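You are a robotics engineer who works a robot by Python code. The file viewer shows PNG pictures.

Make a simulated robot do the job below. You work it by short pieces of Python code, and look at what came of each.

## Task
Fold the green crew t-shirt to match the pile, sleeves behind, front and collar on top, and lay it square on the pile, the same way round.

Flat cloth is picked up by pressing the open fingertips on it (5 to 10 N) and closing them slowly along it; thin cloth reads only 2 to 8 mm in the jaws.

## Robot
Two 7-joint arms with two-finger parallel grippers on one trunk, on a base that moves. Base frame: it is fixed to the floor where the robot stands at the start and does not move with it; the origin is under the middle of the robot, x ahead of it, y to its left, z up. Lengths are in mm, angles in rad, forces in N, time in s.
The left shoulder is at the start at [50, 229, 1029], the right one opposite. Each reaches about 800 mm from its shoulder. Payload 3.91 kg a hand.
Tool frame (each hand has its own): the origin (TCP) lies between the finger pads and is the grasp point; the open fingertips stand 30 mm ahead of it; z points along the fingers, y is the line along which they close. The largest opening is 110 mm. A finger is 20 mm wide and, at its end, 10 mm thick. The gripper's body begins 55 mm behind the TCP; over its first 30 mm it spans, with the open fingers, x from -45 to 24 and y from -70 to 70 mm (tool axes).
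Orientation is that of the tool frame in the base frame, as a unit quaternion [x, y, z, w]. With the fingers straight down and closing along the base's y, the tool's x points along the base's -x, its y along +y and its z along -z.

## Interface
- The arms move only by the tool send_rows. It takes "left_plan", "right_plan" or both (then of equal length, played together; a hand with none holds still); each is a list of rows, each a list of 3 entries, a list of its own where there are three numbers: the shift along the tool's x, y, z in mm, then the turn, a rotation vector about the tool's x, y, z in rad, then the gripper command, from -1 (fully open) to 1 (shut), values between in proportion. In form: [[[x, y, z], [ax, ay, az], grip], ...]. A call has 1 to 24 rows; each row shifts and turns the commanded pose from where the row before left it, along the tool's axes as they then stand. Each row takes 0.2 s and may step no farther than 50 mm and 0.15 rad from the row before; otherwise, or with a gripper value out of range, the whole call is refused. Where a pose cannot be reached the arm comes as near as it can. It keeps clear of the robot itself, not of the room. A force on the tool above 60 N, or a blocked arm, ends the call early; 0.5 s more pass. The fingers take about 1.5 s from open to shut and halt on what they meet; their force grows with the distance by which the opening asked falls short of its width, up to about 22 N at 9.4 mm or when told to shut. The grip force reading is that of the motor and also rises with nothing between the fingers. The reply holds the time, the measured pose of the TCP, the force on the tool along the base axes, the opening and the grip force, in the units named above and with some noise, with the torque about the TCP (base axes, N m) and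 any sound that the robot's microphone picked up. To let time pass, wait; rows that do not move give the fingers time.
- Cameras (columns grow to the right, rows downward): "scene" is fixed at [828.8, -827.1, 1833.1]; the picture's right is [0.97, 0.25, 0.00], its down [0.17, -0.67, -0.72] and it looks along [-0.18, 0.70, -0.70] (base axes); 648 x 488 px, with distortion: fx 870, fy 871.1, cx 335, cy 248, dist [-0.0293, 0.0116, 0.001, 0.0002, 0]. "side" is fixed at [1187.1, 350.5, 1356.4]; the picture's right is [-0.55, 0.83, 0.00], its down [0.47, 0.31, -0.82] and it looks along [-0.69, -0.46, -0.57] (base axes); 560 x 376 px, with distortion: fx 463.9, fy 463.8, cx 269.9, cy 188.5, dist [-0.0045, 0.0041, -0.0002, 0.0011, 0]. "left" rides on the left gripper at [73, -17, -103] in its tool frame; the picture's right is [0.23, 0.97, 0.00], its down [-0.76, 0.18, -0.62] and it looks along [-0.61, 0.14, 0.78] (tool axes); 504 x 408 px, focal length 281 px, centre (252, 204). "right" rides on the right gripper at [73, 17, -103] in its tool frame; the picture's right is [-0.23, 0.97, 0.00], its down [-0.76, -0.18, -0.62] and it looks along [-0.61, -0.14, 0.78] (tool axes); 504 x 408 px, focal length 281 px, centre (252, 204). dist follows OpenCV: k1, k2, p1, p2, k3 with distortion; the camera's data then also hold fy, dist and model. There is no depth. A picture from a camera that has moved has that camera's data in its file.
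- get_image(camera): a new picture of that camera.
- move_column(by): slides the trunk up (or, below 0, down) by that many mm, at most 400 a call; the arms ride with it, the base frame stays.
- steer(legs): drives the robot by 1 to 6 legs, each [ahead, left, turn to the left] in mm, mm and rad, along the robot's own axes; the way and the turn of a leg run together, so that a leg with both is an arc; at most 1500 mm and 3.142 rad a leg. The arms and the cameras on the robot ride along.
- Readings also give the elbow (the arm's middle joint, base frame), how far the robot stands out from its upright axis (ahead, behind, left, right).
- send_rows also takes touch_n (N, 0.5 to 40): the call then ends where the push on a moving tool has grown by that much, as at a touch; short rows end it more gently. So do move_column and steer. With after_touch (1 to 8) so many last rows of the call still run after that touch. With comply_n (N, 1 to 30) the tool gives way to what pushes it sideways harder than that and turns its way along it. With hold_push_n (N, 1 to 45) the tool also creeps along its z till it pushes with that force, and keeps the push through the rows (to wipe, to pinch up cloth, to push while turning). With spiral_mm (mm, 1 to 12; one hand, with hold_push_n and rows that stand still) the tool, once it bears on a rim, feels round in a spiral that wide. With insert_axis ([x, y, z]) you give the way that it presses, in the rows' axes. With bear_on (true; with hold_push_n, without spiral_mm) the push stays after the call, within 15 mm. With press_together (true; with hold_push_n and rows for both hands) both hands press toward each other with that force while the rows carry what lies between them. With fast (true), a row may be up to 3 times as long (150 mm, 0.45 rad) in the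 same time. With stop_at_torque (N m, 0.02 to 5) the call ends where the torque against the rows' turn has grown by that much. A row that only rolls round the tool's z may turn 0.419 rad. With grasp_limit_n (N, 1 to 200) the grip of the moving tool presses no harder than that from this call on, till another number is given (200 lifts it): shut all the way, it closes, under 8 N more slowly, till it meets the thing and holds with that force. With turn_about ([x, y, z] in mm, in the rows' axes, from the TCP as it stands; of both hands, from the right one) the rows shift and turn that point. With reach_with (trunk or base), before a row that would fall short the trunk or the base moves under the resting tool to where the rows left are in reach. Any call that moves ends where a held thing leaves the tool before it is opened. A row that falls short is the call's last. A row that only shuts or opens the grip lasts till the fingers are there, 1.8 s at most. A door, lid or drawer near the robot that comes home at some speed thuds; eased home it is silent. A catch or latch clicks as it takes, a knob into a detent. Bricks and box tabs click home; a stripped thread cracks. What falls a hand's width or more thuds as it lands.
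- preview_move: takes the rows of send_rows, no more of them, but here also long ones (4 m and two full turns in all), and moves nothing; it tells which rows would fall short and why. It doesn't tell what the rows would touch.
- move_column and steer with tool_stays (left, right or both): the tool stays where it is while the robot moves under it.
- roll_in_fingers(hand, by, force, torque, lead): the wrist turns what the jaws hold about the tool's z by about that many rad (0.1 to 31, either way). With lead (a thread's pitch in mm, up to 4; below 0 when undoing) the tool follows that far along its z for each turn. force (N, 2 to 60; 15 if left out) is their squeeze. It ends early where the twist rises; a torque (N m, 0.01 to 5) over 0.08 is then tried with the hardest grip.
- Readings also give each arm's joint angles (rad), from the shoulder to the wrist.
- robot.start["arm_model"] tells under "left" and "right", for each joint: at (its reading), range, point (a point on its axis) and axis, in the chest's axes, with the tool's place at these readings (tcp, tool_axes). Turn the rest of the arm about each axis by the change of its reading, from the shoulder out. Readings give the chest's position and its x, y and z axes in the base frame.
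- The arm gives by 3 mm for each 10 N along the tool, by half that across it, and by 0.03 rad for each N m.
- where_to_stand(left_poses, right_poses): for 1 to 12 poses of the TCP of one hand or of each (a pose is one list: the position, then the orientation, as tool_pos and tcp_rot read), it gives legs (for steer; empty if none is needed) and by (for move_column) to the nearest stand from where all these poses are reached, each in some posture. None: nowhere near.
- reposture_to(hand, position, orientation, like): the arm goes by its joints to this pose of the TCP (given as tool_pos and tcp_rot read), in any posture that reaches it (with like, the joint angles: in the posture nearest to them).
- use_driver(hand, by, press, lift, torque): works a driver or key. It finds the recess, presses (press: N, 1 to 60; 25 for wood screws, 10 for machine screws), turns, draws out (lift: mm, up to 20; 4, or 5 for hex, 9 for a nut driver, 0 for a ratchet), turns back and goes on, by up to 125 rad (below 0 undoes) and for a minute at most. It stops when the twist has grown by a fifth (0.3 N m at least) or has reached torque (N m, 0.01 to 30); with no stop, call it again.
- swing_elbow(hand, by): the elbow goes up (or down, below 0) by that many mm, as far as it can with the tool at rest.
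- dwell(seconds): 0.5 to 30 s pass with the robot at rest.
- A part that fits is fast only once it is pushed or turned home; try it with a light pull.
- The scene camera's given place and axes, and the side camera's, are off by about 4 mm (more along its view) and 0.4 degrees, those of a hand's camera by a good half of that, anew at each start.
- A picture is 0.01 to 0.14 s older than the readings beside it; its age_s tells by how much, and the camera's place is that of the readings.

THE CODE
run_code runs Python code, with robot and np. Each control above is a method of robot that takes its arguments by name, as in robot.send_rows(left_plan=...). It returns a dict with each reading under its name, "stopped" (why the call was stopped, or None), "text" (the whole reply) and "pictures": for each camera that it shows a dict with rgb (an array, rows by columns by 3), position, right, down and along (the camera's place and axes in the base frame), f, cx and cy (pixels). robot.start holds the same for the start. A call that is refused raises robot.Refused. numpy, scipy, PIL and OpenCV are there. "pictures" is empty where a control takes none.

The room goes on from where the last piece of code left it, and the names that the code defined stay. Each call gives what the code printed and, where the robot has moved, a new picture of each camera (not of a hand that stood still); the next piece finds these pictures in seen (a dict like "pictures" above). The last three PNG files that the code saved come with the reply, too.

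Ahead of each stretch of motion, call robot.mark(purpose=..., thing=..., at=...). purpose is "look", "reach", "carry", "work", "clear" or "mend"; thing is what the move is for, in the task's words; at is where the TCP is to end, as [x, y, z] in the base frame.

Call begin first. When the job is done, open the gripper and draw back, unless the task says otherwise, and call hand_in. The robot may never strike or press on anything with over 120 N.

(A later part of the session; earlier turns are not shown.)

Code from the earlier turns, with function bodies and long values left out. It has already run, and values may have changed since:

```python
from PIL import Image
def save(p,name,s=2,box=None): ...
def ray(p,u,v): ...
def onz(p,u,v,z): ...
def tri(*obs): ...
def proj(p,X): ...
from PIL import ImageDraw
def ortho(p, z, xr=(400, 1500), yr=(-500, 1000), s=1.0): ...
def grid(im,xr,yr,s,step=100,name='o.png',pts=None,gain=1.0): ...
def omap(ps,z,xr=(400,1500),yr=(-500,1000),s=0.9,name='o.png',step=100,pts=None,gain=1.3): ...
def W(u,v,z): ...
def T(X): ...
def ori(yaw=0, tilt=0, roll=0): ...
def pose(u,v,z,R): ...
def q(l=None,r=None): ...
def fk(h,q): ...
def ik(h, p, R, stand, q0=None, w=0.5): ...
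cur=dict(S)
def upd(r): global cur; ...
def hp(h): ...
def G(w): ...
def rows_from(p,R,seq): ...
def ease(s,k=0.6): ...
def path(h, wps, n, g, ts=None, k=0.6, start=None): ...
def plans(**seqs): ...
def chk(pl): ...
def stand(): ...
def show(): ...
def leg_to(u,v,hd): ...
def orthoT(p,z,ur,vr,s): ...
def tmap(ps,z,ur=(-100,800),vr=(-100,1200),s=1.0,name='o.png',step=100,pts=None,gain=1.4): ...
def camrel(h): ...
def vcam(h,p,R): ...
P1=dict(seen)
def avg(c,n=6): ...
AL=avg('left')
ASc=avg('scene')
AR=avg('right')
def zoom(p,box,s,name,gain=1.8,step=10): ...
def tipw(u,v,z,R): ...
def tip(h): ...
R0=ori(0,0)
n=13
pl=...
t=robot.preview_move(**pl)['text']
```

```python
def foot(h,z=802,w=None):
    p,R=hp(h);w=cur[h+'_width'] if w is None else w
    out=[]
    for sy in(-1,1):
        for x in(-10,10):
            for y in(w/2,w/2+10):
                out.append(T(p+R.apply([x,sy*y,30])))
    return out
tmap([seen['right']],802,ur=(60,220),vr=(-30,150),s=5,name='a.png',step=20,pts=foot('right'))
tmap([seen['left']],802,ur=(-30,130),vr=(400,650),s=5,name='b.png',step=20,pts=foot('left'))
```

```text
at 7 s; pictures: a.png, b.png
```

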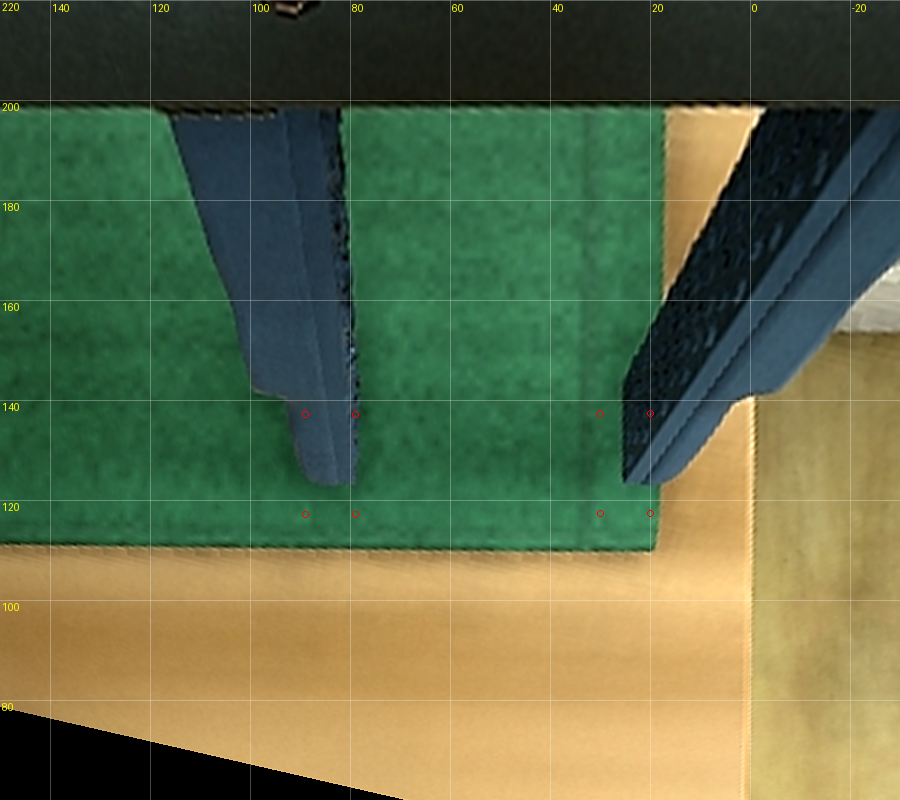

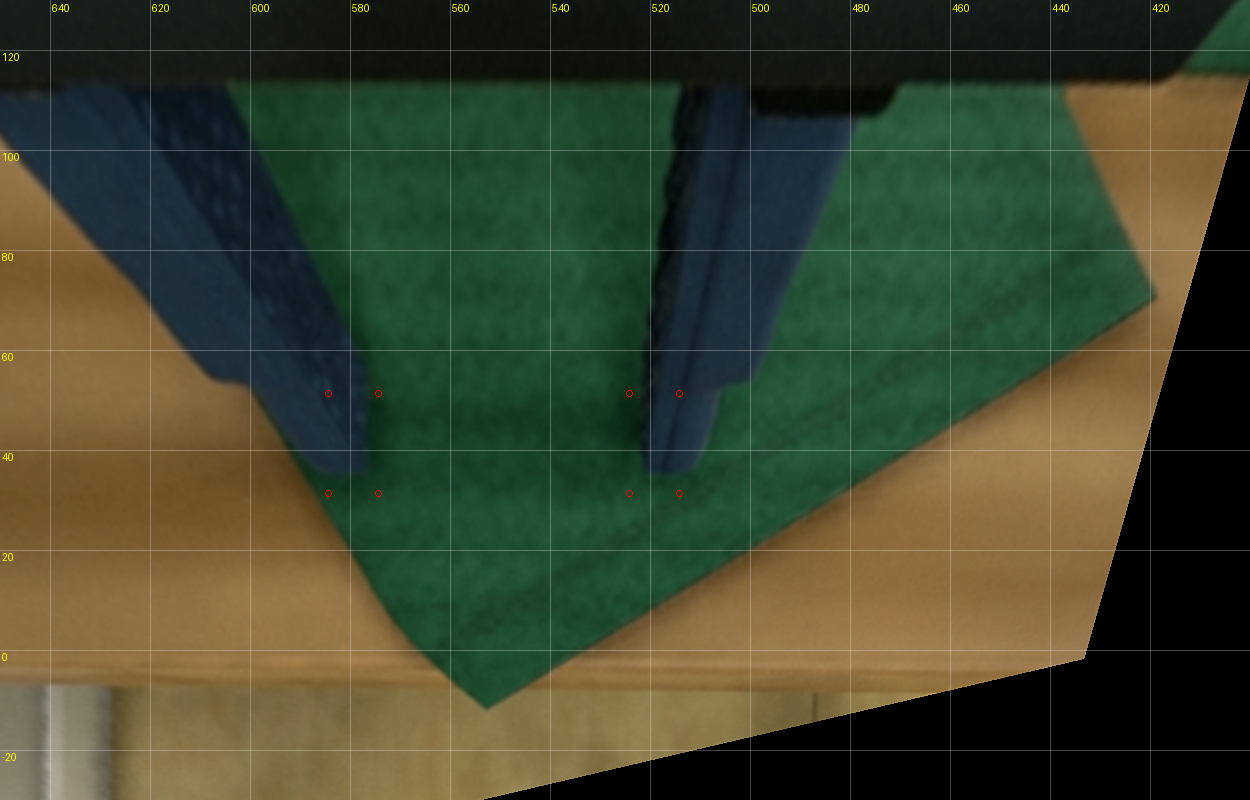

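```python
robot.mark(purpose='reach',thing='near sleeve and hem corner of the green crew t-shirt',at=list(map(float,W(42,548,830))))
z0=[0,0,0]
rows=[[[0,0,4],z0,G(50)]]+[[z0,z0,G(50)]]*6
r=upd(robot.send_rows(left_plan=rows,right_plan=rows,hold_push_n=7));show();print(r['text'])
```

```text
t 8.8 stand (np.float64(-432.5), np.float64(266.7), np.float64(-0.4), 1029.6) stopped None
left tcp [ 41.7 549.1 833.2] tip [ 41.8 549.3 803.2] w 50.2 gf 0.1 F [-0.9, 1.2, 8.0] elbow [-185.7  727.9 1099.6] q [1.97, 0.895, -2.138, 1.726, -1.363, 1.297, -2.403]
right tcp [127.3  54.6 829.9] tip [127.5  54.4 799.9] w 49.0 gf 0.2 F [-0.7, -0.3, 7.1] elbow [-117.  -104.5 1091. ] q [1.831, 0.536, -2.058, 1.286, -1.258, 1.306, -2.496]
t: 8.8
left_tool_pos: [637.8, 216.8, 833.2]
left_tcp_rot: [0.096, 0.995, 0.002, 0.002]
left_ft_force: [-0.9, 1.2, 8.0]
left_mean force: [-0.35, 0.72, 4.76]
left_torque: [0.04, -0.03, -0.01]
left_width: 50.2
left_grasp_force: 0.1
left_joint angles: [1.97, 0.895, -2.138, 1.726, -1.363, 1.297, -2.403]
left_elbow: [449.1, 436.0, 1099.6]
right_tool_pos: [626.4, -285.0, 829.9]
right_tcp_rot: [0.095, 0.995, -0.003, 0.004]
right_ft_force: [-0.7, -0.3, 7.1]
right_mean force: [-0.43, -0.21, 3.56]
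right_torque: [-0.07, 0.02, -0.03]
right_width: 49.0
right_grasp_force: 0.2
right_joint angles: [1.831, 0.536, -2.058, 1.286, -1.258, 1.306, -2.496]
right_elbow: [356.0, -394.0, 1091.0]
left joints allow a turn about the tool's z of: [0.524, -5.411]
right joints allow a turn about the tool's z of: [5.585, -0.524]
trunk travel left (down, up): [-249.0, 254.0]
robot x, y, heading: [118.0, 31.1, -0.201]
stands out: [610.0, 300.0, 530.0, 440.0]
chest position: [116.3, 34.0, 1029.6]
chest axes: [[0.98, -0.1992, 0.0015], [0.1992, 0.98, 0.0], [-0.0014, 0.0003, 1.0]]
at 9 s; pictures: scene, right, left, side
```

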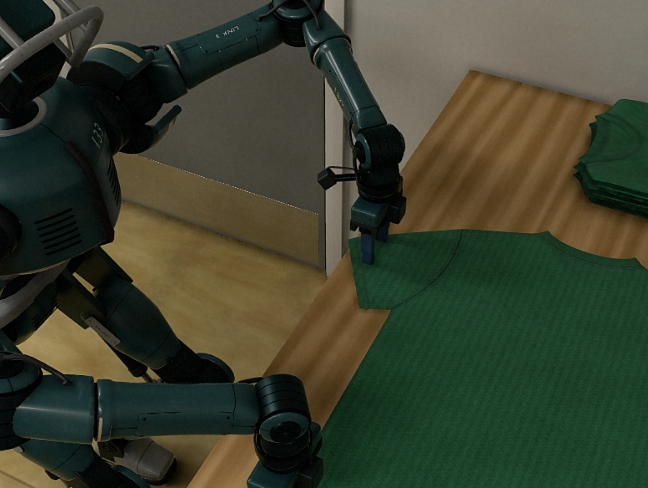

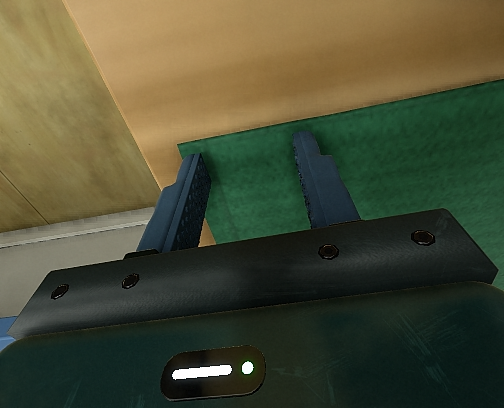

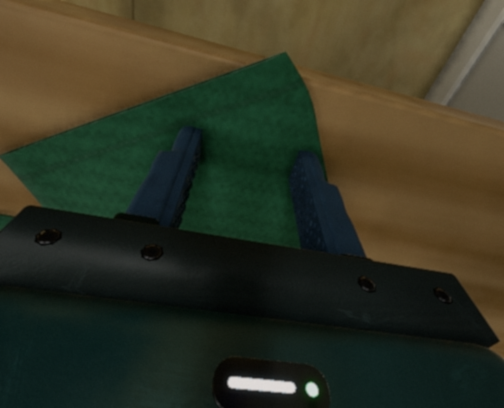

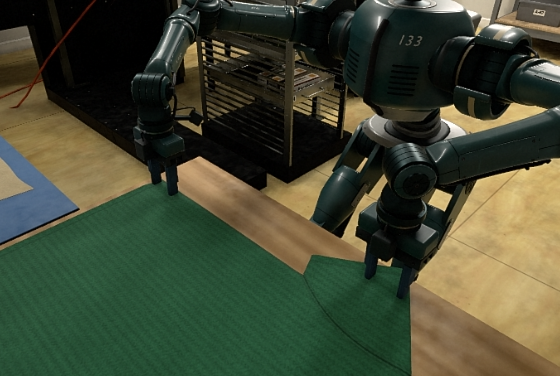

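```python
ws=np.linspace(44,0,9)
lr=[[[0,-8/9,0],z0,G(w)] for w in ws]+[[z0,z0,1.0]]*2
rr=[[[0,16/9,0],z0,G(w)] for w in ws]+[[z0,z0,1.0]]*2
r=upd(robot.send_rows(left_plan=lr,right_plan=rr,hold_push_n=7));show()
```

```text
t 11.2 stand (np.float64(-432.6), np.float64(266.7), np.float64(-0.4), 1029.5) stopped None
left tcp [ 41.8 541.7 833.1] tip [ 41.9 542.  803.1] w 4.2 gf 20.9 F [-0.5, 0.6, 7.2] elbow [-182.   724.5 1100.9] q [1.967, 0.88, -2.131, 1.73, -1.365, 1.295, -2.379]
right tcp [128.1  69.4 830.1] tip [128.4  69.1 800.1] w 7.2 gf 2.5 F [-0.1, -1.6, 6.2] elbow [-112.7  -95.6 1091. ] q [1.824, 0.501, -2.049, 1.276, -1.257, 1.309, -2.468]
at 11 s; pictures: scene, right, left, side
```

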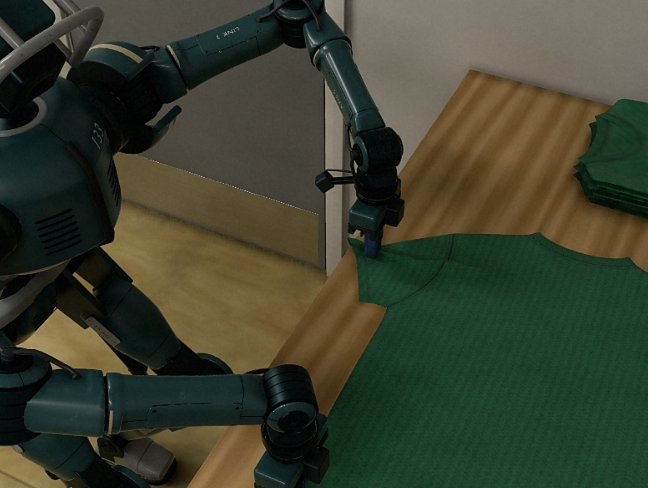

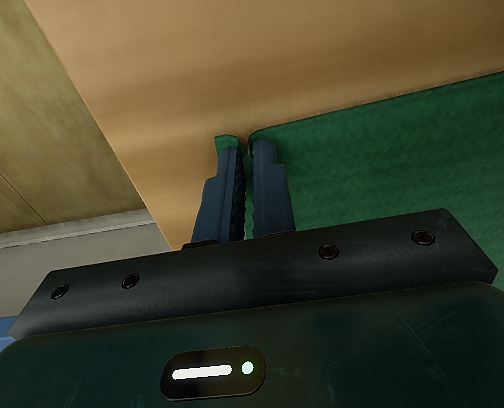

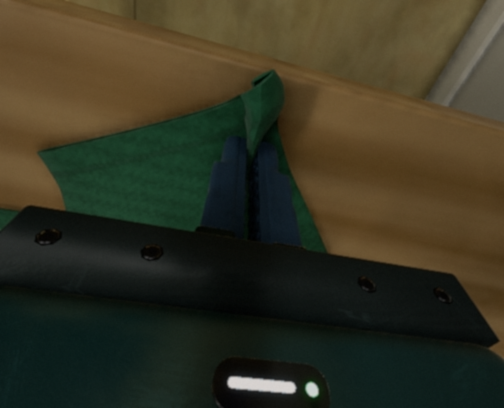

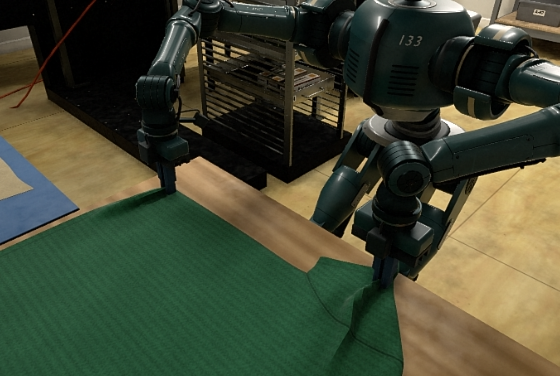

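```python
x=robot.get_image(camera='right');print(x.keys());print(x['text'][:600])
tmap([seen['scene']],802,ur=(-100,600),vr=(-50,850),s=1.4,name='a.png',step=50)
tmap([seen['side']],802,ur=(-100,600),vr=(-50,850),s=1.4,name='b.png',step=50)
save(x['pictures']['right'],'c.png',5,(170,90,350,250))
```

```text
dict_keys(['stopped', 'text', 'taken', 'pictures'])
taken
at 11 s; pictures: a.png, b.png, c.png
```

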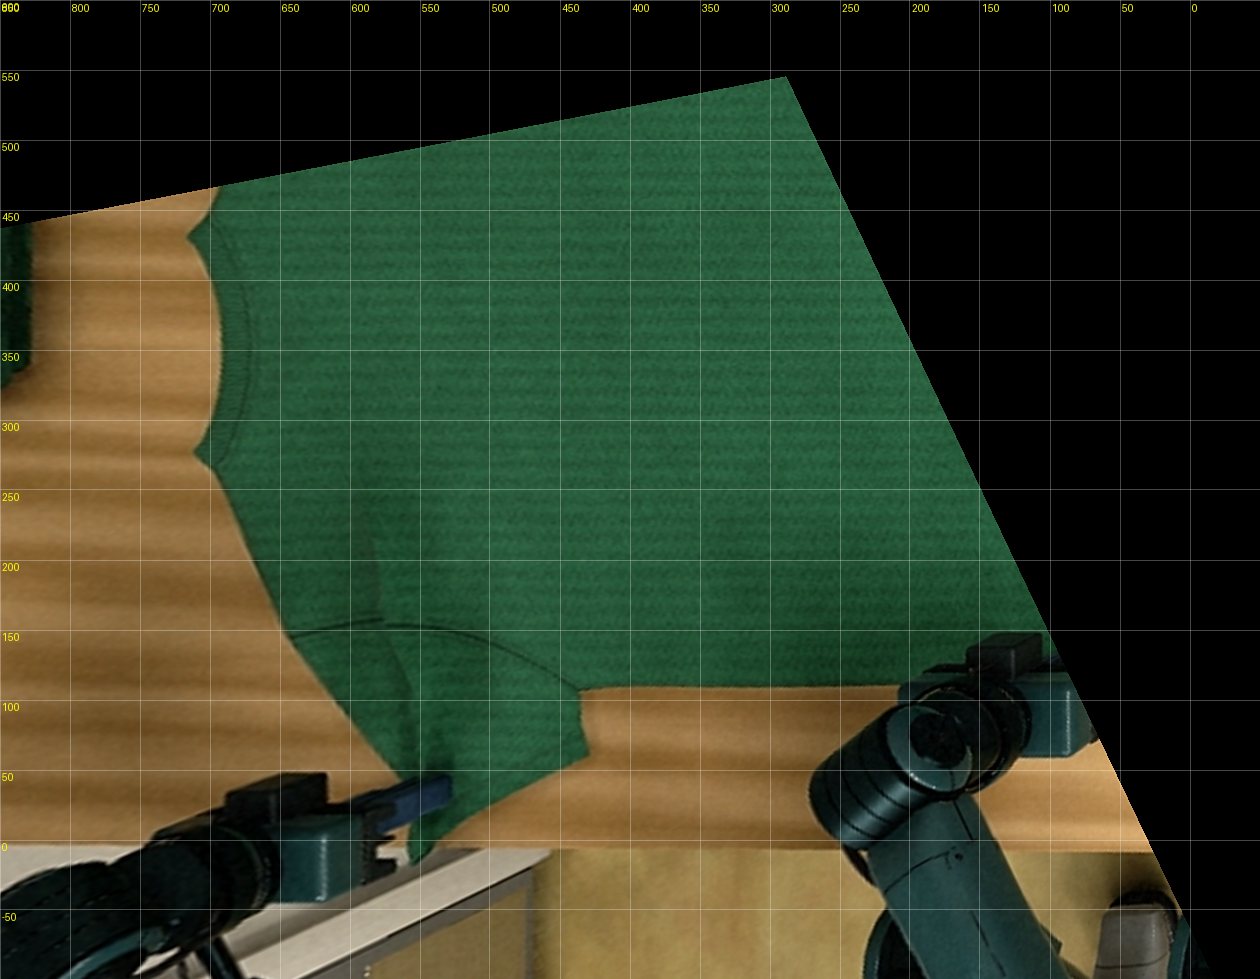

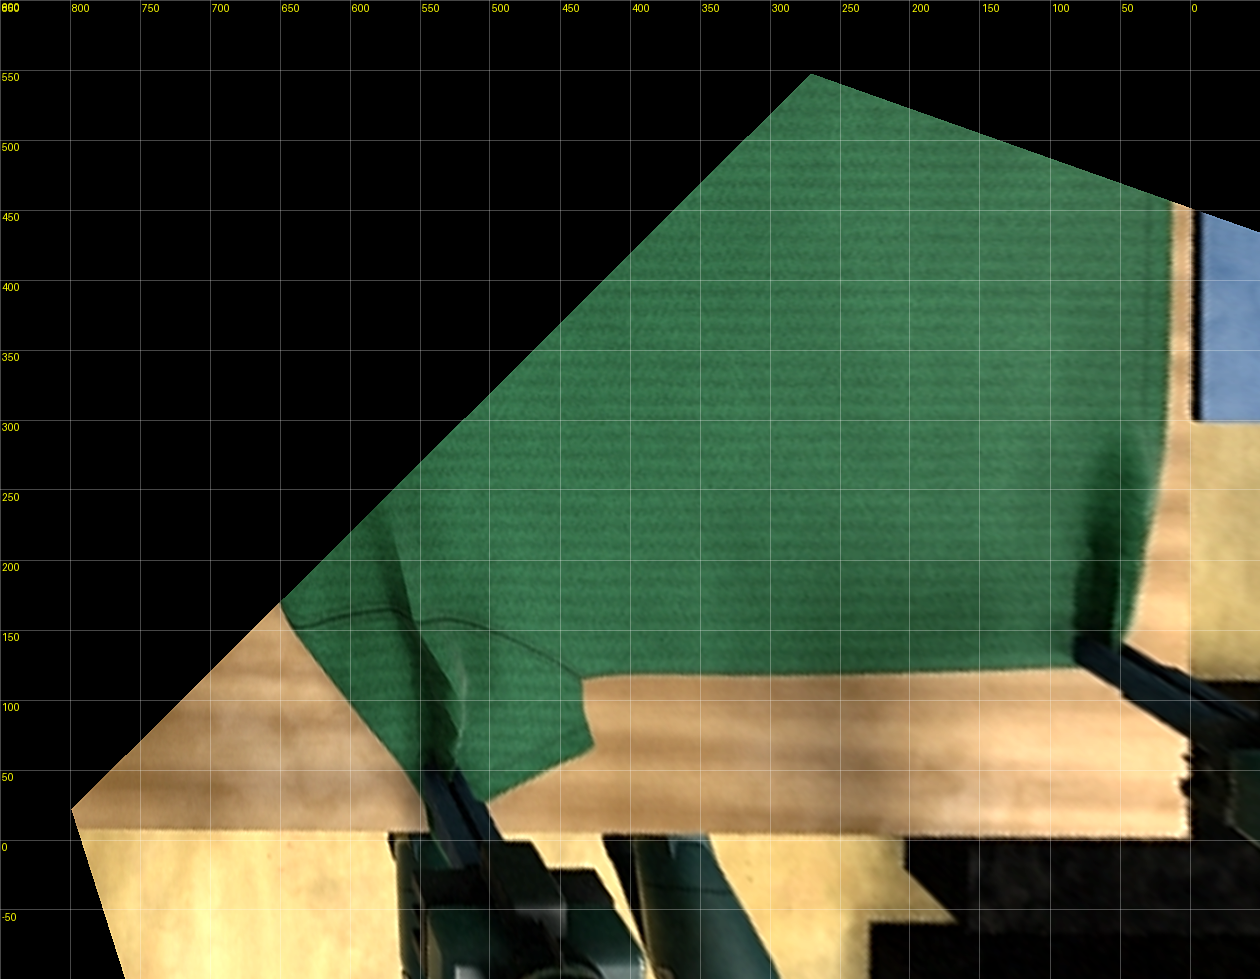

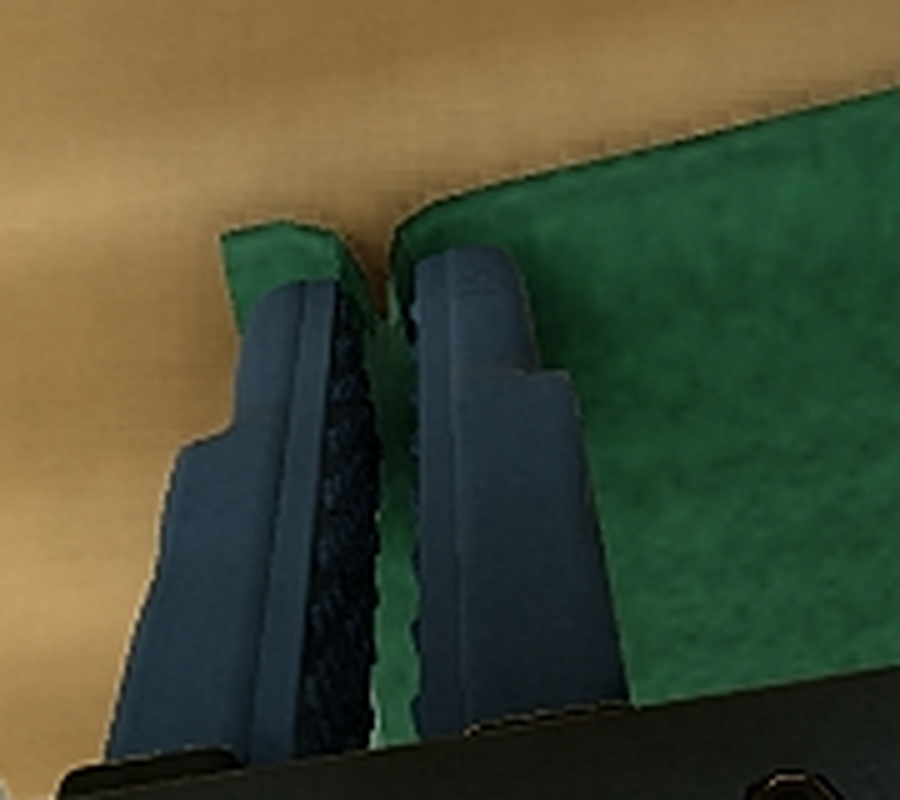

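```python
robot.mark(purpose='work',thing='green crew t-shirt: draw it near and fold the near side in',at=list(map(float,W(-135,543,890))))
n=12
pl=plans(left=path('left',[tipw(20,542,826,ori(0,-2)),tipw(-60,542,845,ori(0,-8)),tipw(-136,543,862,ori(0,-14))],n,1.0,k=0.8),
         right=path('right',[tipw(106,69,820,ori(0,-2)),tipw(22,68,832,ori(0,-8)),tipw(-56,68,842,ori(0,-14))],n,1.0,k=0.8))
chk(pl);t=robot.preview_move(**pl)['text'];print(t)
if 'every row' in t:
    r=upd(robot.send_rows(**pl));show()
    PS={c:robot.get_image(camera=c)['pictures'][c] for c in('scene','side')}
    tmap([PS['scene']],802,ur=(-200,600),vr=(-50,850),s=1.3,name='a.png',step=50)
    tmap([PS['side']],802,ur=(-200,600),vr=(-50,850),s=1.3,name='b.png',step=50)
```

```text
left_plan 12 max step 23.4 0.03
right_plan 12 max step 23.8 0.029
every row is in reach
t 14.1 stand (np.float64(-432.5), np.float64(266.7), np.float64(-0.4), 1028.8) stopped None
left tcp [-129.1  544.   888.4] tip [-136.5  544.   859.3] w 4.2 gf 21.4 F [0.2, -0.7, -0.1] elbow [-268.2  778.8 1094.8] q [2.185, 1.194, -2.1, 2.222, -1.166, 1.625, -2.183]
right tcp [-49.   68.7 867.9] tip [-56.3  68.8 838.8] w 3.4 gf 21.4 F [0.3, 0.4, -0.2] elbow [-174.5 -169.6 1118.1] q [2.009, 0.794, -2.044, 1.915, -1.119, 1.466, -2.166]
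at 14 s; pictures: scene, right, left, side, a.png, b.png
```

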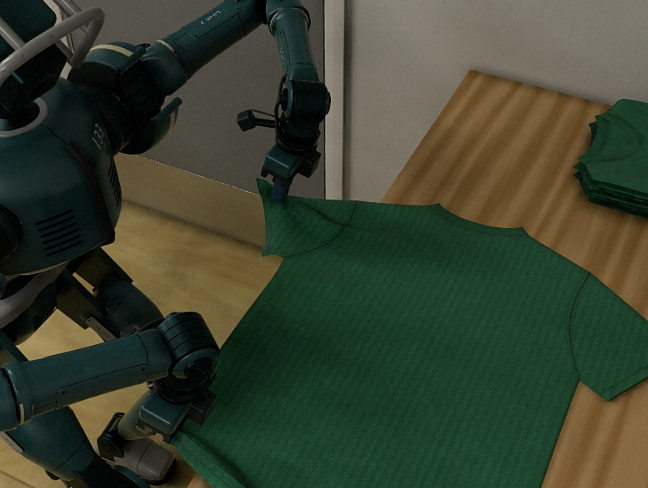

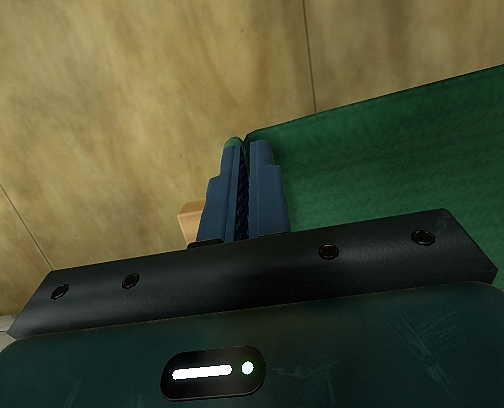

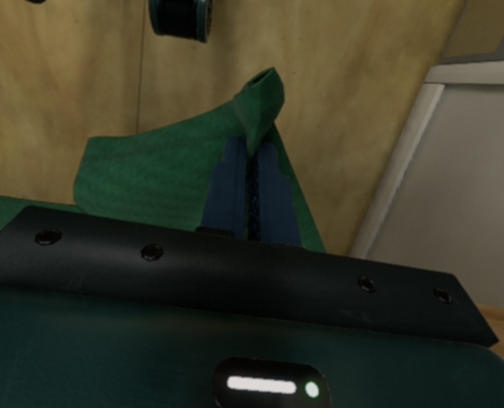

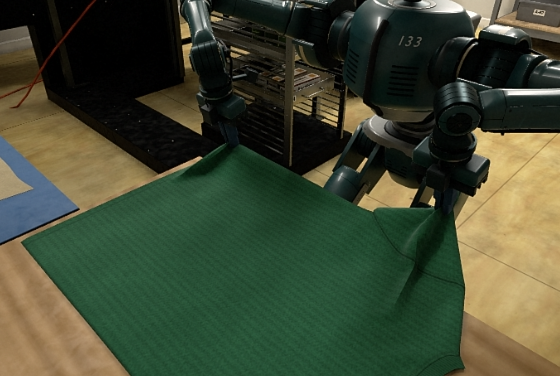

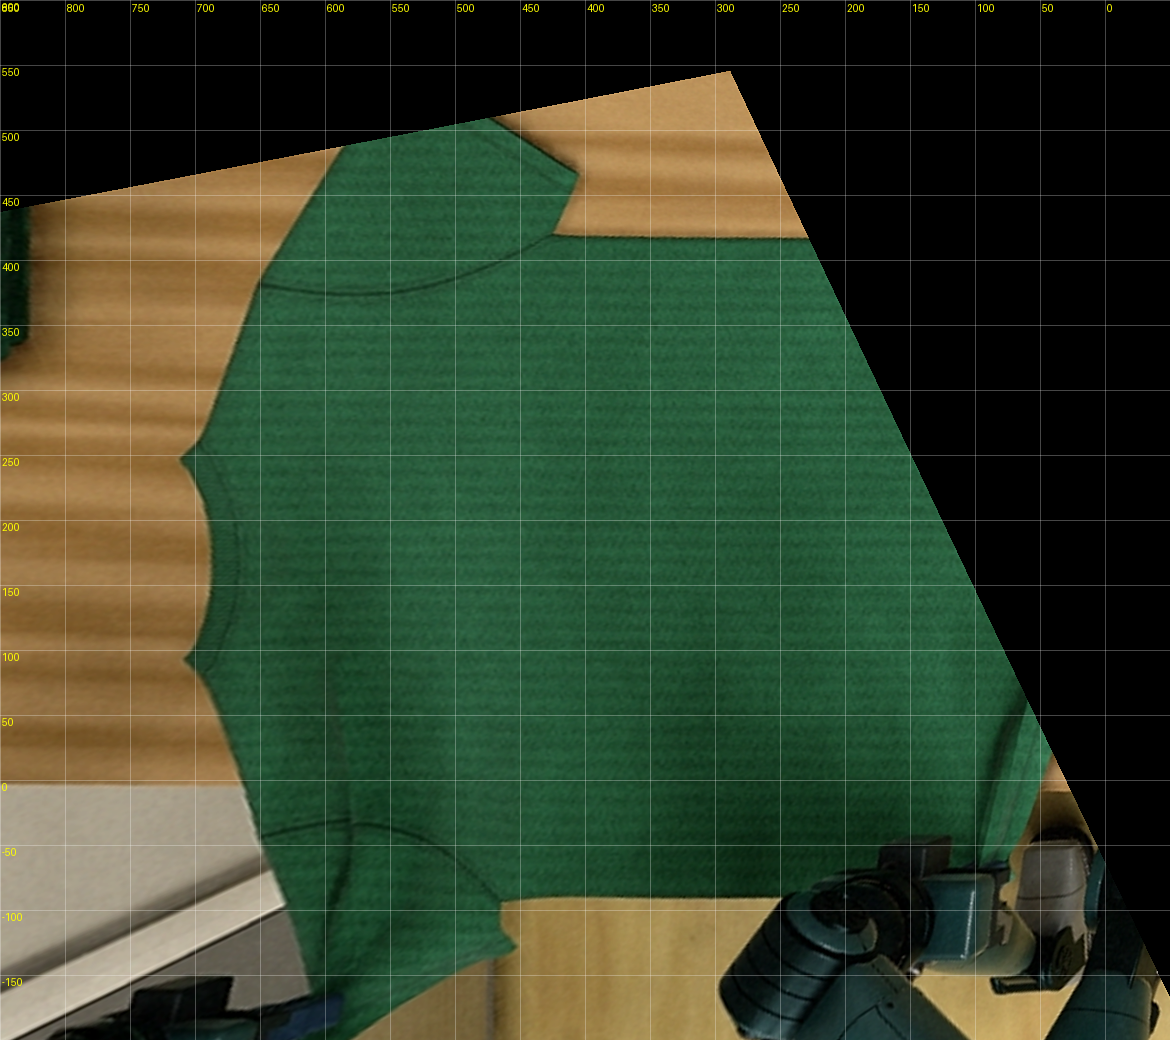

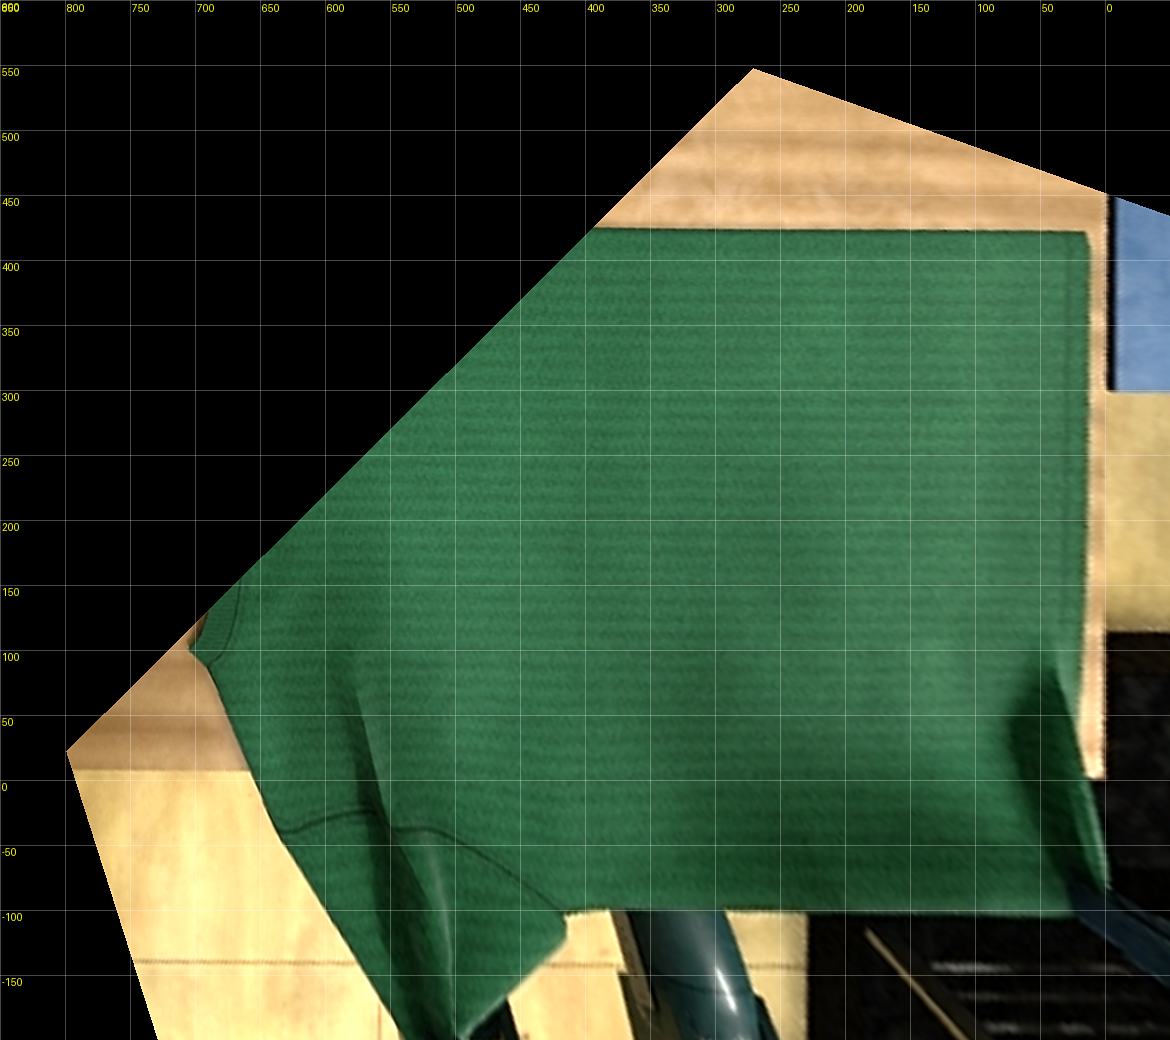

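```python
def qn(h): return np.array(cur[h+'_joint angles'])
def arc(h,L,a0,a1,t0,t1,v,n,uf=30,zf=802,zend=0,sgn=1):
    out=[]
    for s in np.arange(1,n+1)/n:
        a=np.radians(a0+(a1-a0)*s)
        out.append((uf-sgn*L*np.cos(a),v,zf+L*np.sin(a),t0+(t1-t0)*s))
    return out
for h,L,v in(('left',174,543),('right',90,68)):
    q0=qn(h)
    for a,tl in((60,-20),(90,-25),(110,-25),(120,-25)):
        u,z=30-L*np.cos(np.radians(a)),802+L*np.sin(np.radians(a))
        q0,e,pts=ik(h,*tipw(u,v,z,ori(0,tl)),stand(),q0);print(h,a,tl,round(u),round(z),q0.round(2),round(e,1))
    for a,tl in((105,-25),(140,-32),(168,-40),(168,-50)):
        u,z=30-L*np.cos(np.radians(a)),802+L*np.sin(np.radians(a))
        q0,e,pts=ik(h,*tipw(u,v,z,ori(0,tl)),(-170,285,0,1029),q0);print('  near',h,a,tl,round(u),round(z),q0.round(2),round(e,1),pts[3])
```

```text
left 60 -20 -57 953 [ 2.21  0.93 -2.    1.75 -0.95  1.86 -2.36] 0.0
left 90 -25 30 976 [ 2.14  0.62 -2.09  1.19 -0.89  1.98 -2.63] 0.0
left 110 -25 90 966 [ 2.07  0.36 -2.36  0.76 -0.74  1.98 -2.92] 0.0
left 120 -25 117 953 [ 1.99  0.3  -2.35  0.59 -0.76  1.98 -2.97] 8.8
  near left 105 -25 75 970 [ 2.7   1.01 -2.36  2.16 -0.67  1.76 -2.22] 0.0 [ -30.6  768.3 1183.4]
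  near left 140 -32 163 914 [ 2.35  0.79 -2.38  1.81 -0.73  1.7  -2.44] 0.0 [  53.1  724.4 1178.2]
  near left 168 -40 200 838 [ 2.06  0.65 -2.4   1.55 -0.74  1.68 -2.58] 0.0 [ 112.9  690.1 1135. ]
  near left 168 -50 200 838 [ 1.96  0.58 -2.39  1.4  -0.66  1.83 -2.63] 0.0 [ 133.4  671.4 1115.7]
right 60 -20 -15 880 [ 2.    0.67 -1.99  1.62 -0.98  1.65 -2.3 ] 0.0
right 90 -25 30 892 [ 1.93  0.52 -1.98  1.29 -0.93  1.79 -2.45] 0.0
right 110 -25 61 887 [ 1.89  0.43 -1.99  1.09 -0.95  1.83 -2.55] 0.0
right 120 -25 75 880 [ 1.85  0.39 -1.99  0.99 -0.96  1.84 -2.6 ] 0.0
  near right 105 -25 53 889 [ 2.14  1.06 -1.96  2.35 -0.89  1.62 -1.93] 0.0 [  24.6 -205.7 1113.3]
  near right 140 -32 99 860 [ 2.    0.94 -2.02  2.11 -0.91  1.64 -2.08] 0.0 [  62.3 -184.3 1103.1]
  near right 168 -40 118 821 [ 1.86  0.85 -2.06  1.92 -0.9   1.65 -2.2 ] 0.0 [  92.6 -164.3 1081.6]
  near right 168 -50 118 821 [ 1.79  0.78 -2.07  1.79 -0.8   1.75 -2.25] 0.0 [ 109.2 -149.8 1069.3]
at 14 s; pictures: none, as the robot has not moved
```

```python
robot.mark(purpose='work',thing='green crew t-shirt: fold the near side in',at=list(map(float,W(85,543,997))))
def wps(lst,yaw=0): return [tipw(u,v,z,ori(yaw,t)) for u,v,z,t in lst]
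n=11
pl=plans(left=path('left',wps(arc('left',174,19,105,-14,-24,543,6)),n,1.0,k=0.7),
         right=path('right',wps(arc('right',91,23,105,-14,-24,68,6)),n,1.0,k=0.7))
chk(pl);t=robot.preview_move(**pl)['text'];print(t)
if 'every row' in t:
    r=upd(robot.send_rows(**pl));show()
```

```text
left_plan 11 max step 33.4 0.022
right_plan 11 max step 16.9 0.022
every row is in reach
t 16.8 stand (np.float64(-432.5), np.float64(266.7), np.float64(-0.4), 1029.3) stopped None
left tcp [ 87.6 543.6 997.5] tip [ 75.5 543.6 970.1] w 4.2 gf 20.7 F [-0.4, 0.1, -0.5] elbow [-123.6  623.9 1147. ] q [2.037, 0.482, -2.08, 0.901, -0.934, 2.012, -2.779]
right tcp [ 65.4  67.7 916.4] tip [ 53.   67.8 889.1] w 3.4 gf 21.4 F [0.1, 0.3, -0.3] elbow [-114.2  -86.7 1115.1] q [1.904, 0.471, -1.988, 1.157, -0.948, 1.808, -2.531]
at 17 s; pictures: scene, right, left, side
```

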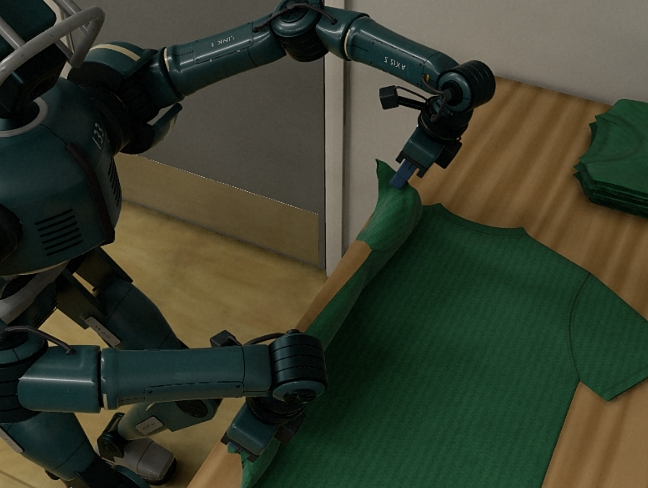

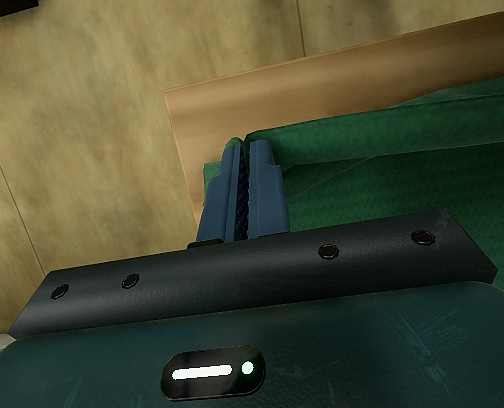

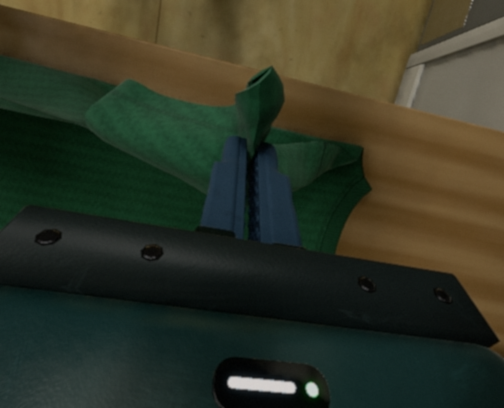

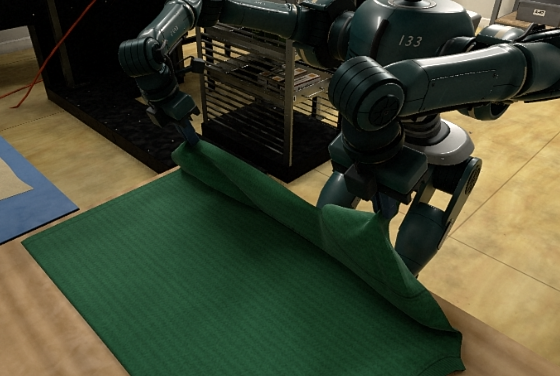

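```python
r=upd(robot.steer(legs=[leg_to(-175,285,0)],tool_stays='both'));show();print(r['text'][:200])
save(robot.get_image(camera='side')['pictures']['side'],'a.png',3.5,(130,100,500,376))
```

```text
t 23.3 stand (np.float64(-180.4), np.float64(287.0), np.float64(-0.4), 1028.8) stopped None
left tcp [ 84.  541.6 998. ] tip [ 71.8 541.5 970.6] w 4.2 gf 20.0 F [0.0, -0.1, -0.2] elbow [ -20.2  782.1 1145.1] q [2.443, 1.089, -2.054, 2.15, -0.726, 1.847, -2.101]
right tcp [ 60.9  65.6 917. ] tip [ 48.6  65.6 889.7] w 3.4 gf 21.6 F [0.2, 0.4, -0.2] elbow [   8.5 -204.3 1120.9] q [2.201, 1.058, -2.021, 2.334, -0.89, 1.613, -1.976]
t: 23.3
left_tool_pos: [677.8, 201.3, 998.0]
left_tcp_rot: [0.096, 0.973, 0.017, -0.207]
left_ft_force: [0.0, -0.1, -0.2]
left_torque: [-0.02, 0.0, 0.02]
left_width: 4.2
left_grasp_force: 20.0
left_jo
at 23 s; pictures: scene, right, left, side, a.png
```

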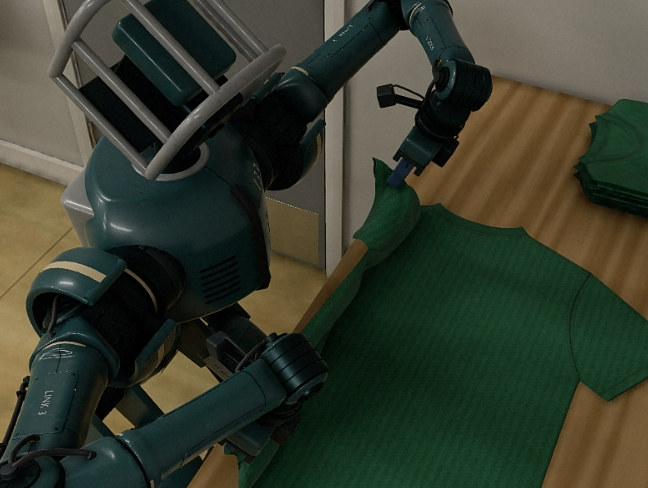

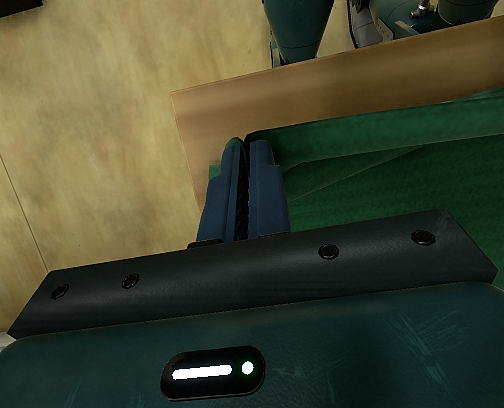

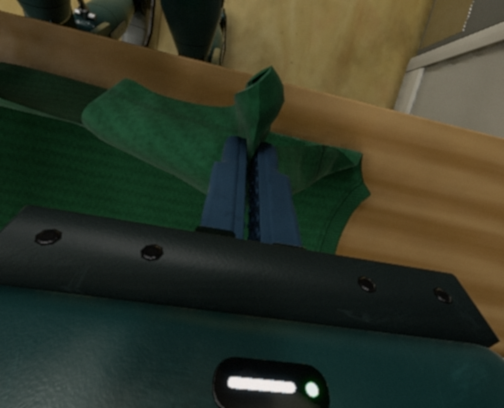

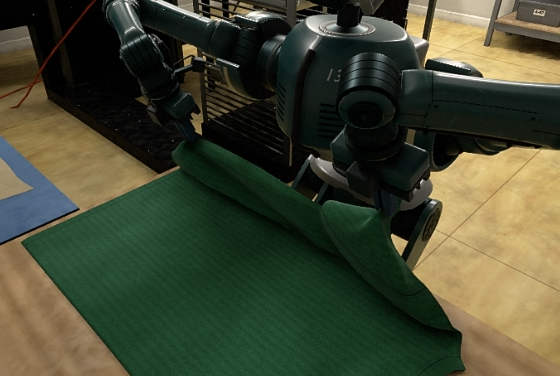

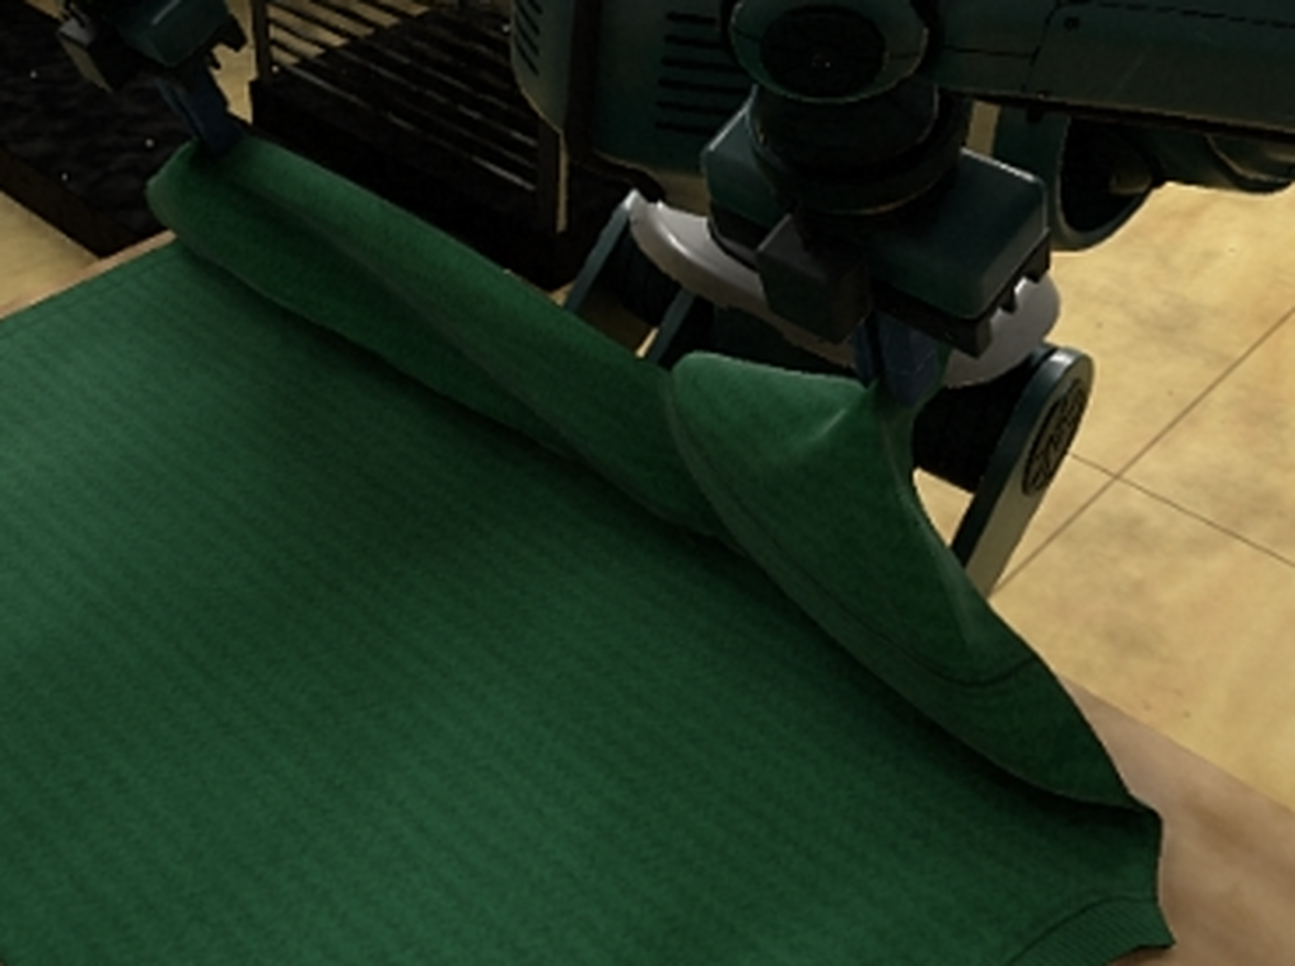

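```python
PS={c:robot.get_image(camera=c)['pictures'][c] for c in('scene','side','left','right')}
tmap([PS['right']],806,ur=(-50,200),vr=(-50,450),s=2.5,name='a.png',step=25,gain=1.8)
tmap([PS['left']],806,ur=(-50,250),vr=(250,800),s=2.3,name='b.png',step=25,gain=2)
for h,u,v,z in(('left',110,543,950),('left',160,543,880),('left',185,543,850),('right',70,68,880),('right',95,68,850)):
    for tl in(-50,-60,-70,-80,-90):
        for cz in (1029,1180):
            q0,e,pts=ik(h,*tipw(u,v,z,ori(0,tl)),stand()[:3]+(cz,),qn(h));print(h,u,z,tl,cz,q0.round(2),round(e,1),pts[3])
```

```text
left 110 950 -50 1029 [ 2.21  0.84 -2.23  1.79 -0.57  1.98 -2.31] 0.0 [  54.8  735.4 1149.4]
left 110 950 -50 1180 [ 1.85  0.83 -2.23  1.77 -0.84  1.72 -2.4 ] 0.0 [  88.9  731.9 1228.3]
left 110 950 -60 1029 [ 2.3   0.66 -2.53  1.71 -0.41  1.98 -2.51] 0.0 [  72.3  694.4 1184.2]
left 110 950 -60 1180 [ 1.75  0.76 -2.23  1.63 -0.75  1.84 -2.44] 0.0 [ 106.4  716.3 1210.6]
left 110 950 -70 1029 [ 2.23  0.64 -2.54  1.7  -0.36  1.98 -2.5 ] 21.9 [  84.9  690.1 1171.8]
left 110 950 -70 1180 [ 1.66  0.7  -2.22  1.51 -0.68  1.96 -2.48] 0.0 [ 120.3  701.  1189.1]
left 110 950 -80 1029 [ 2.16  0.64 -2.54  1.71 -0.3   1.98 -2.47] 43.4 [  94.8  689.5 1156.5]
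left 110 950 -80 1180 [ 1.72  0.51 -2.54  1.39 -0.46  1.98 -2.68] 2.0 [ 148.   654.4 1205. ]
left 110 950 -90 1029 [ 2.08  0.65 -2.54  1.72 -0.23  1.98 -2.43] 63.8 [ 102.1  691.4 1139.9]
left 110 950 -90 1180 [ 1.67  0.51 -2.54  1.4  -0.42  1.98 -2.66] 28.7 [ 148.6  654.9 1191.9]
left 160 880 -50 1029 [ 1.95  0.76 -2.15  1.58 -0.73  1.94 -2.42] 0.0 [  96.8  714.6 1106.6]
left 160 880 -50 1180 [ 1.64  0.67 -2.22  1.44 -0.88  1.69 -2.56] 0.0 [ 126.3  692.9 1185.8]
left 160 880 -60 1029 [ 2.    0.6  -2.4   1.46 -0.55  1.98 -2.57] 0.0 [ 118.   678.6 1124. ]
left 160 880 -60 1180 [ 1.54  0.58 -2.2   1.26 -0.81  1.85 -2.62] 0.0 [ 139.3  671.4 1161.1]
left 160 880 -70 1029 [ 1.99  0.52 -2.54  1.43 -0.44  1.98 -2.65] 18.2 [ 129.6  657.9 1126.4]
left 160 880 -70 1180 [ 1.5   0.46 -2.34  1.07 -0.66  1.98 -2.74] 0.0 [ 155.2  637.1 1147.1]
left 160 880 -80 1029 [ 1.94  0.52 -2.54  1.44 -0.39  1.98 -2.63] 44.1 [ 133.6  658.9 1113.4]
left 160 880 -80 1180 [ 1.52  0.37 -2.54  1.04 -0.5   1.98 -2.83] 21.1 [ 163.8  614.9 1148.3]
left 160 880 -90 1029 [ 1.89  0.53 -2.54  1.45 -0.33  1.98 -2.59] 69.1 [ 136.2  661.4 1099.9]
left 160 880 -90 1180 [ 1.49  0.38 -2.54  1.07 -0.47  1.98 -2.8 ] 50.0 [ 161.8  618.2 1141. ]
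left 185 850 -50 1029 [ 1.86  0.69 -2.16  1.44 -0.77  1.93 -2.5 ] 0.0 [ 115.3  697.8 1090. ]
left 185 850 -50 1180 [ 1.55  0.58 -2.21  1.25 -0.89  1.71 -2.65] 0.0 [ 140.6  669.3 1161.9]
left 185 850 -60 1029 [ 1.9   0.52 -2.42  1.3  -0.56  1.98 -2.66] 0.0 [ 137.4  657.  1104. ]
left 185 850 -60 1180 [ 1.45  0.48 -2.19  1.03 -0.83  1.89 -2.73] 0.0 [ 150.8  642.7 1133.1]
left 185 850 -70 1029 [ 1.89  0.46 -2.54  1.28 -0.46  1.98 -2.72] 21.8 [ 145.5  641.4 1102.8]
left 185 850 -70 1180 [ 1.45  0.3  -2.54  0.82 -0.54  1.98 -2.92] 4.6 [ 167.3  593.1 1126.9]
left 185 850 -80 1029 [ 1.85  0.47 -2.54  1.3  -0.42  1.98 -2.69] 49.1 [ 147.3  643.5 1091.7]
left 185 850 -80 1180 [ 1.43  0.31 -2.54  0.86 -0.52  1.98 -2.89] 34.5 [ 165.5  597.3 1123.1]
left 185 850 -90 1029 [ 1.81  0.48 -2.54  1.32 -0.37  1.98 -2.65] 75.5 [ 148.1  646.7 1080.2]
left 185 850 -90 1180 [ 1.42  0.32 -2.54  0.9  -0.5   1.98 -2.87] 63.8 [ 163.3  601.6 1118.6]
right 70 880 -50 1029 [ 1.96  0.86 -2.08  1.97 -0.68  1.78 -2.15] 0.0 [  69.5 -167.3 1101.6]
right 70 880 -50 1180 [ 1.63  0.76 -2.18  1.83 -0.94  1.53 -2.3 ] 0.0 [ 102.5 -146.1 1182.8]
right 70 880 -60 1029 [ 1.87  0.81 -2.09  1.87 -0.6   1.87 -2.18] 0.0 [  85.6 -156.3 1087.3]
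right 70 880 -60 1180 [ 1.54  0.7  -2.17  1.68 -0.84  1.66 -2.36] 0.0 [ 114.6 -130.5 1162.3]
right 70 880 -70 1029 [ 1.79  0.76 -2.1   1.78 -0.52  1.95 -2.2 ] 0.0 [  99.2 -145.7 1070.2]
right 70 880 -70 1180 [ 1.45  0.63 -2.15  1.54 -0.76  1.8  -2.41] 0.0 [ 123.4 -114.3 1138.7]
right 70 880 -80 1029 [ 1.85  0.63 -2.34  1.7  -0.37  1.98 -2.36] 0.0 [ 119.1 -115.8 1087.1]
right 70 880 -80 1180 [ 1.36  0.57 -2.14  1.39 -0.69  1.94 -2.45] 0.0 [ 128.3  -97.9 1112.6]
right 70 880 -90 1029 [ 1.88  0.51 -2.54  1.67 -0.25  1.98 -2.5 ] 11.8 [ 135.4  -84.9 1097.4]
right 70 880 -90 1180 [ 1.43  0.38 -2.49  1.25 -0.43  1.98 -2.67] 0.0 [ 154.7  -47.3 1122.5]
right 95 850 -50 1029 [ 1.88  0.8  -2.09  1.86 -0.74  1.77 -2.22] 0.0 [  86.6 -155.  1088. ]
right 95 850 -50 1180 [ 1.55  0.69 -2.17  1.67 -0.95  1.54 -2.37] 0.0 [ 115.9 -128.8 1164.2]
right 95 850 -60 1029 [ 1.79  0.75 -2.09  1.74 -0.66  1.87 -2.26] 0.0 [ 101.9 -142.3 1071.4]
right 95 850 -60 1180 [ 1.47  0.62 -2.15  1.51 -0.86  1.69 -2.44] 0.0 [ 126.1 -110.9 1141.6]
right 95 850 -70 1029 [ 1.7   0.7  -2.09  1.64 -0.58  1.97 -2.28] 0.0 [ 114.4 -130.1 1052. ]
right 95 850 -70 1180 [ 1.37  0.55 -2.14  1.34 -0.78  1.84 -2.5 ] 0.0 [ 132.7  -91.7 1115.7]
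right 95 850 -80 1029 [ 1.82  0.51 -2.45  1.54 -0.37  1.98 -2.51] 0.0 [ 139.5  -83.4 1082.7]
right 95 850 -80 1180 [ 1.31  0.46 -2.2   1.17 -0.68  1.98 -2.57] 0.0 [ 140.1  -66.1 1095.6]
right 95 850 -90 1029 [ 1.8   0.46 -2.54  1.53 -0.28  1.98 -2.56] 20.1 [ 146.8  -70.8 1076.6]
right 95 850 -90 1180 [ 1.37  0.3  -2.54  1.08 -0.42  1.98 -2.76] 13.0 [ 158.   -24.7 1105.1]
at 24 s; pictures: a.png, b.png
```

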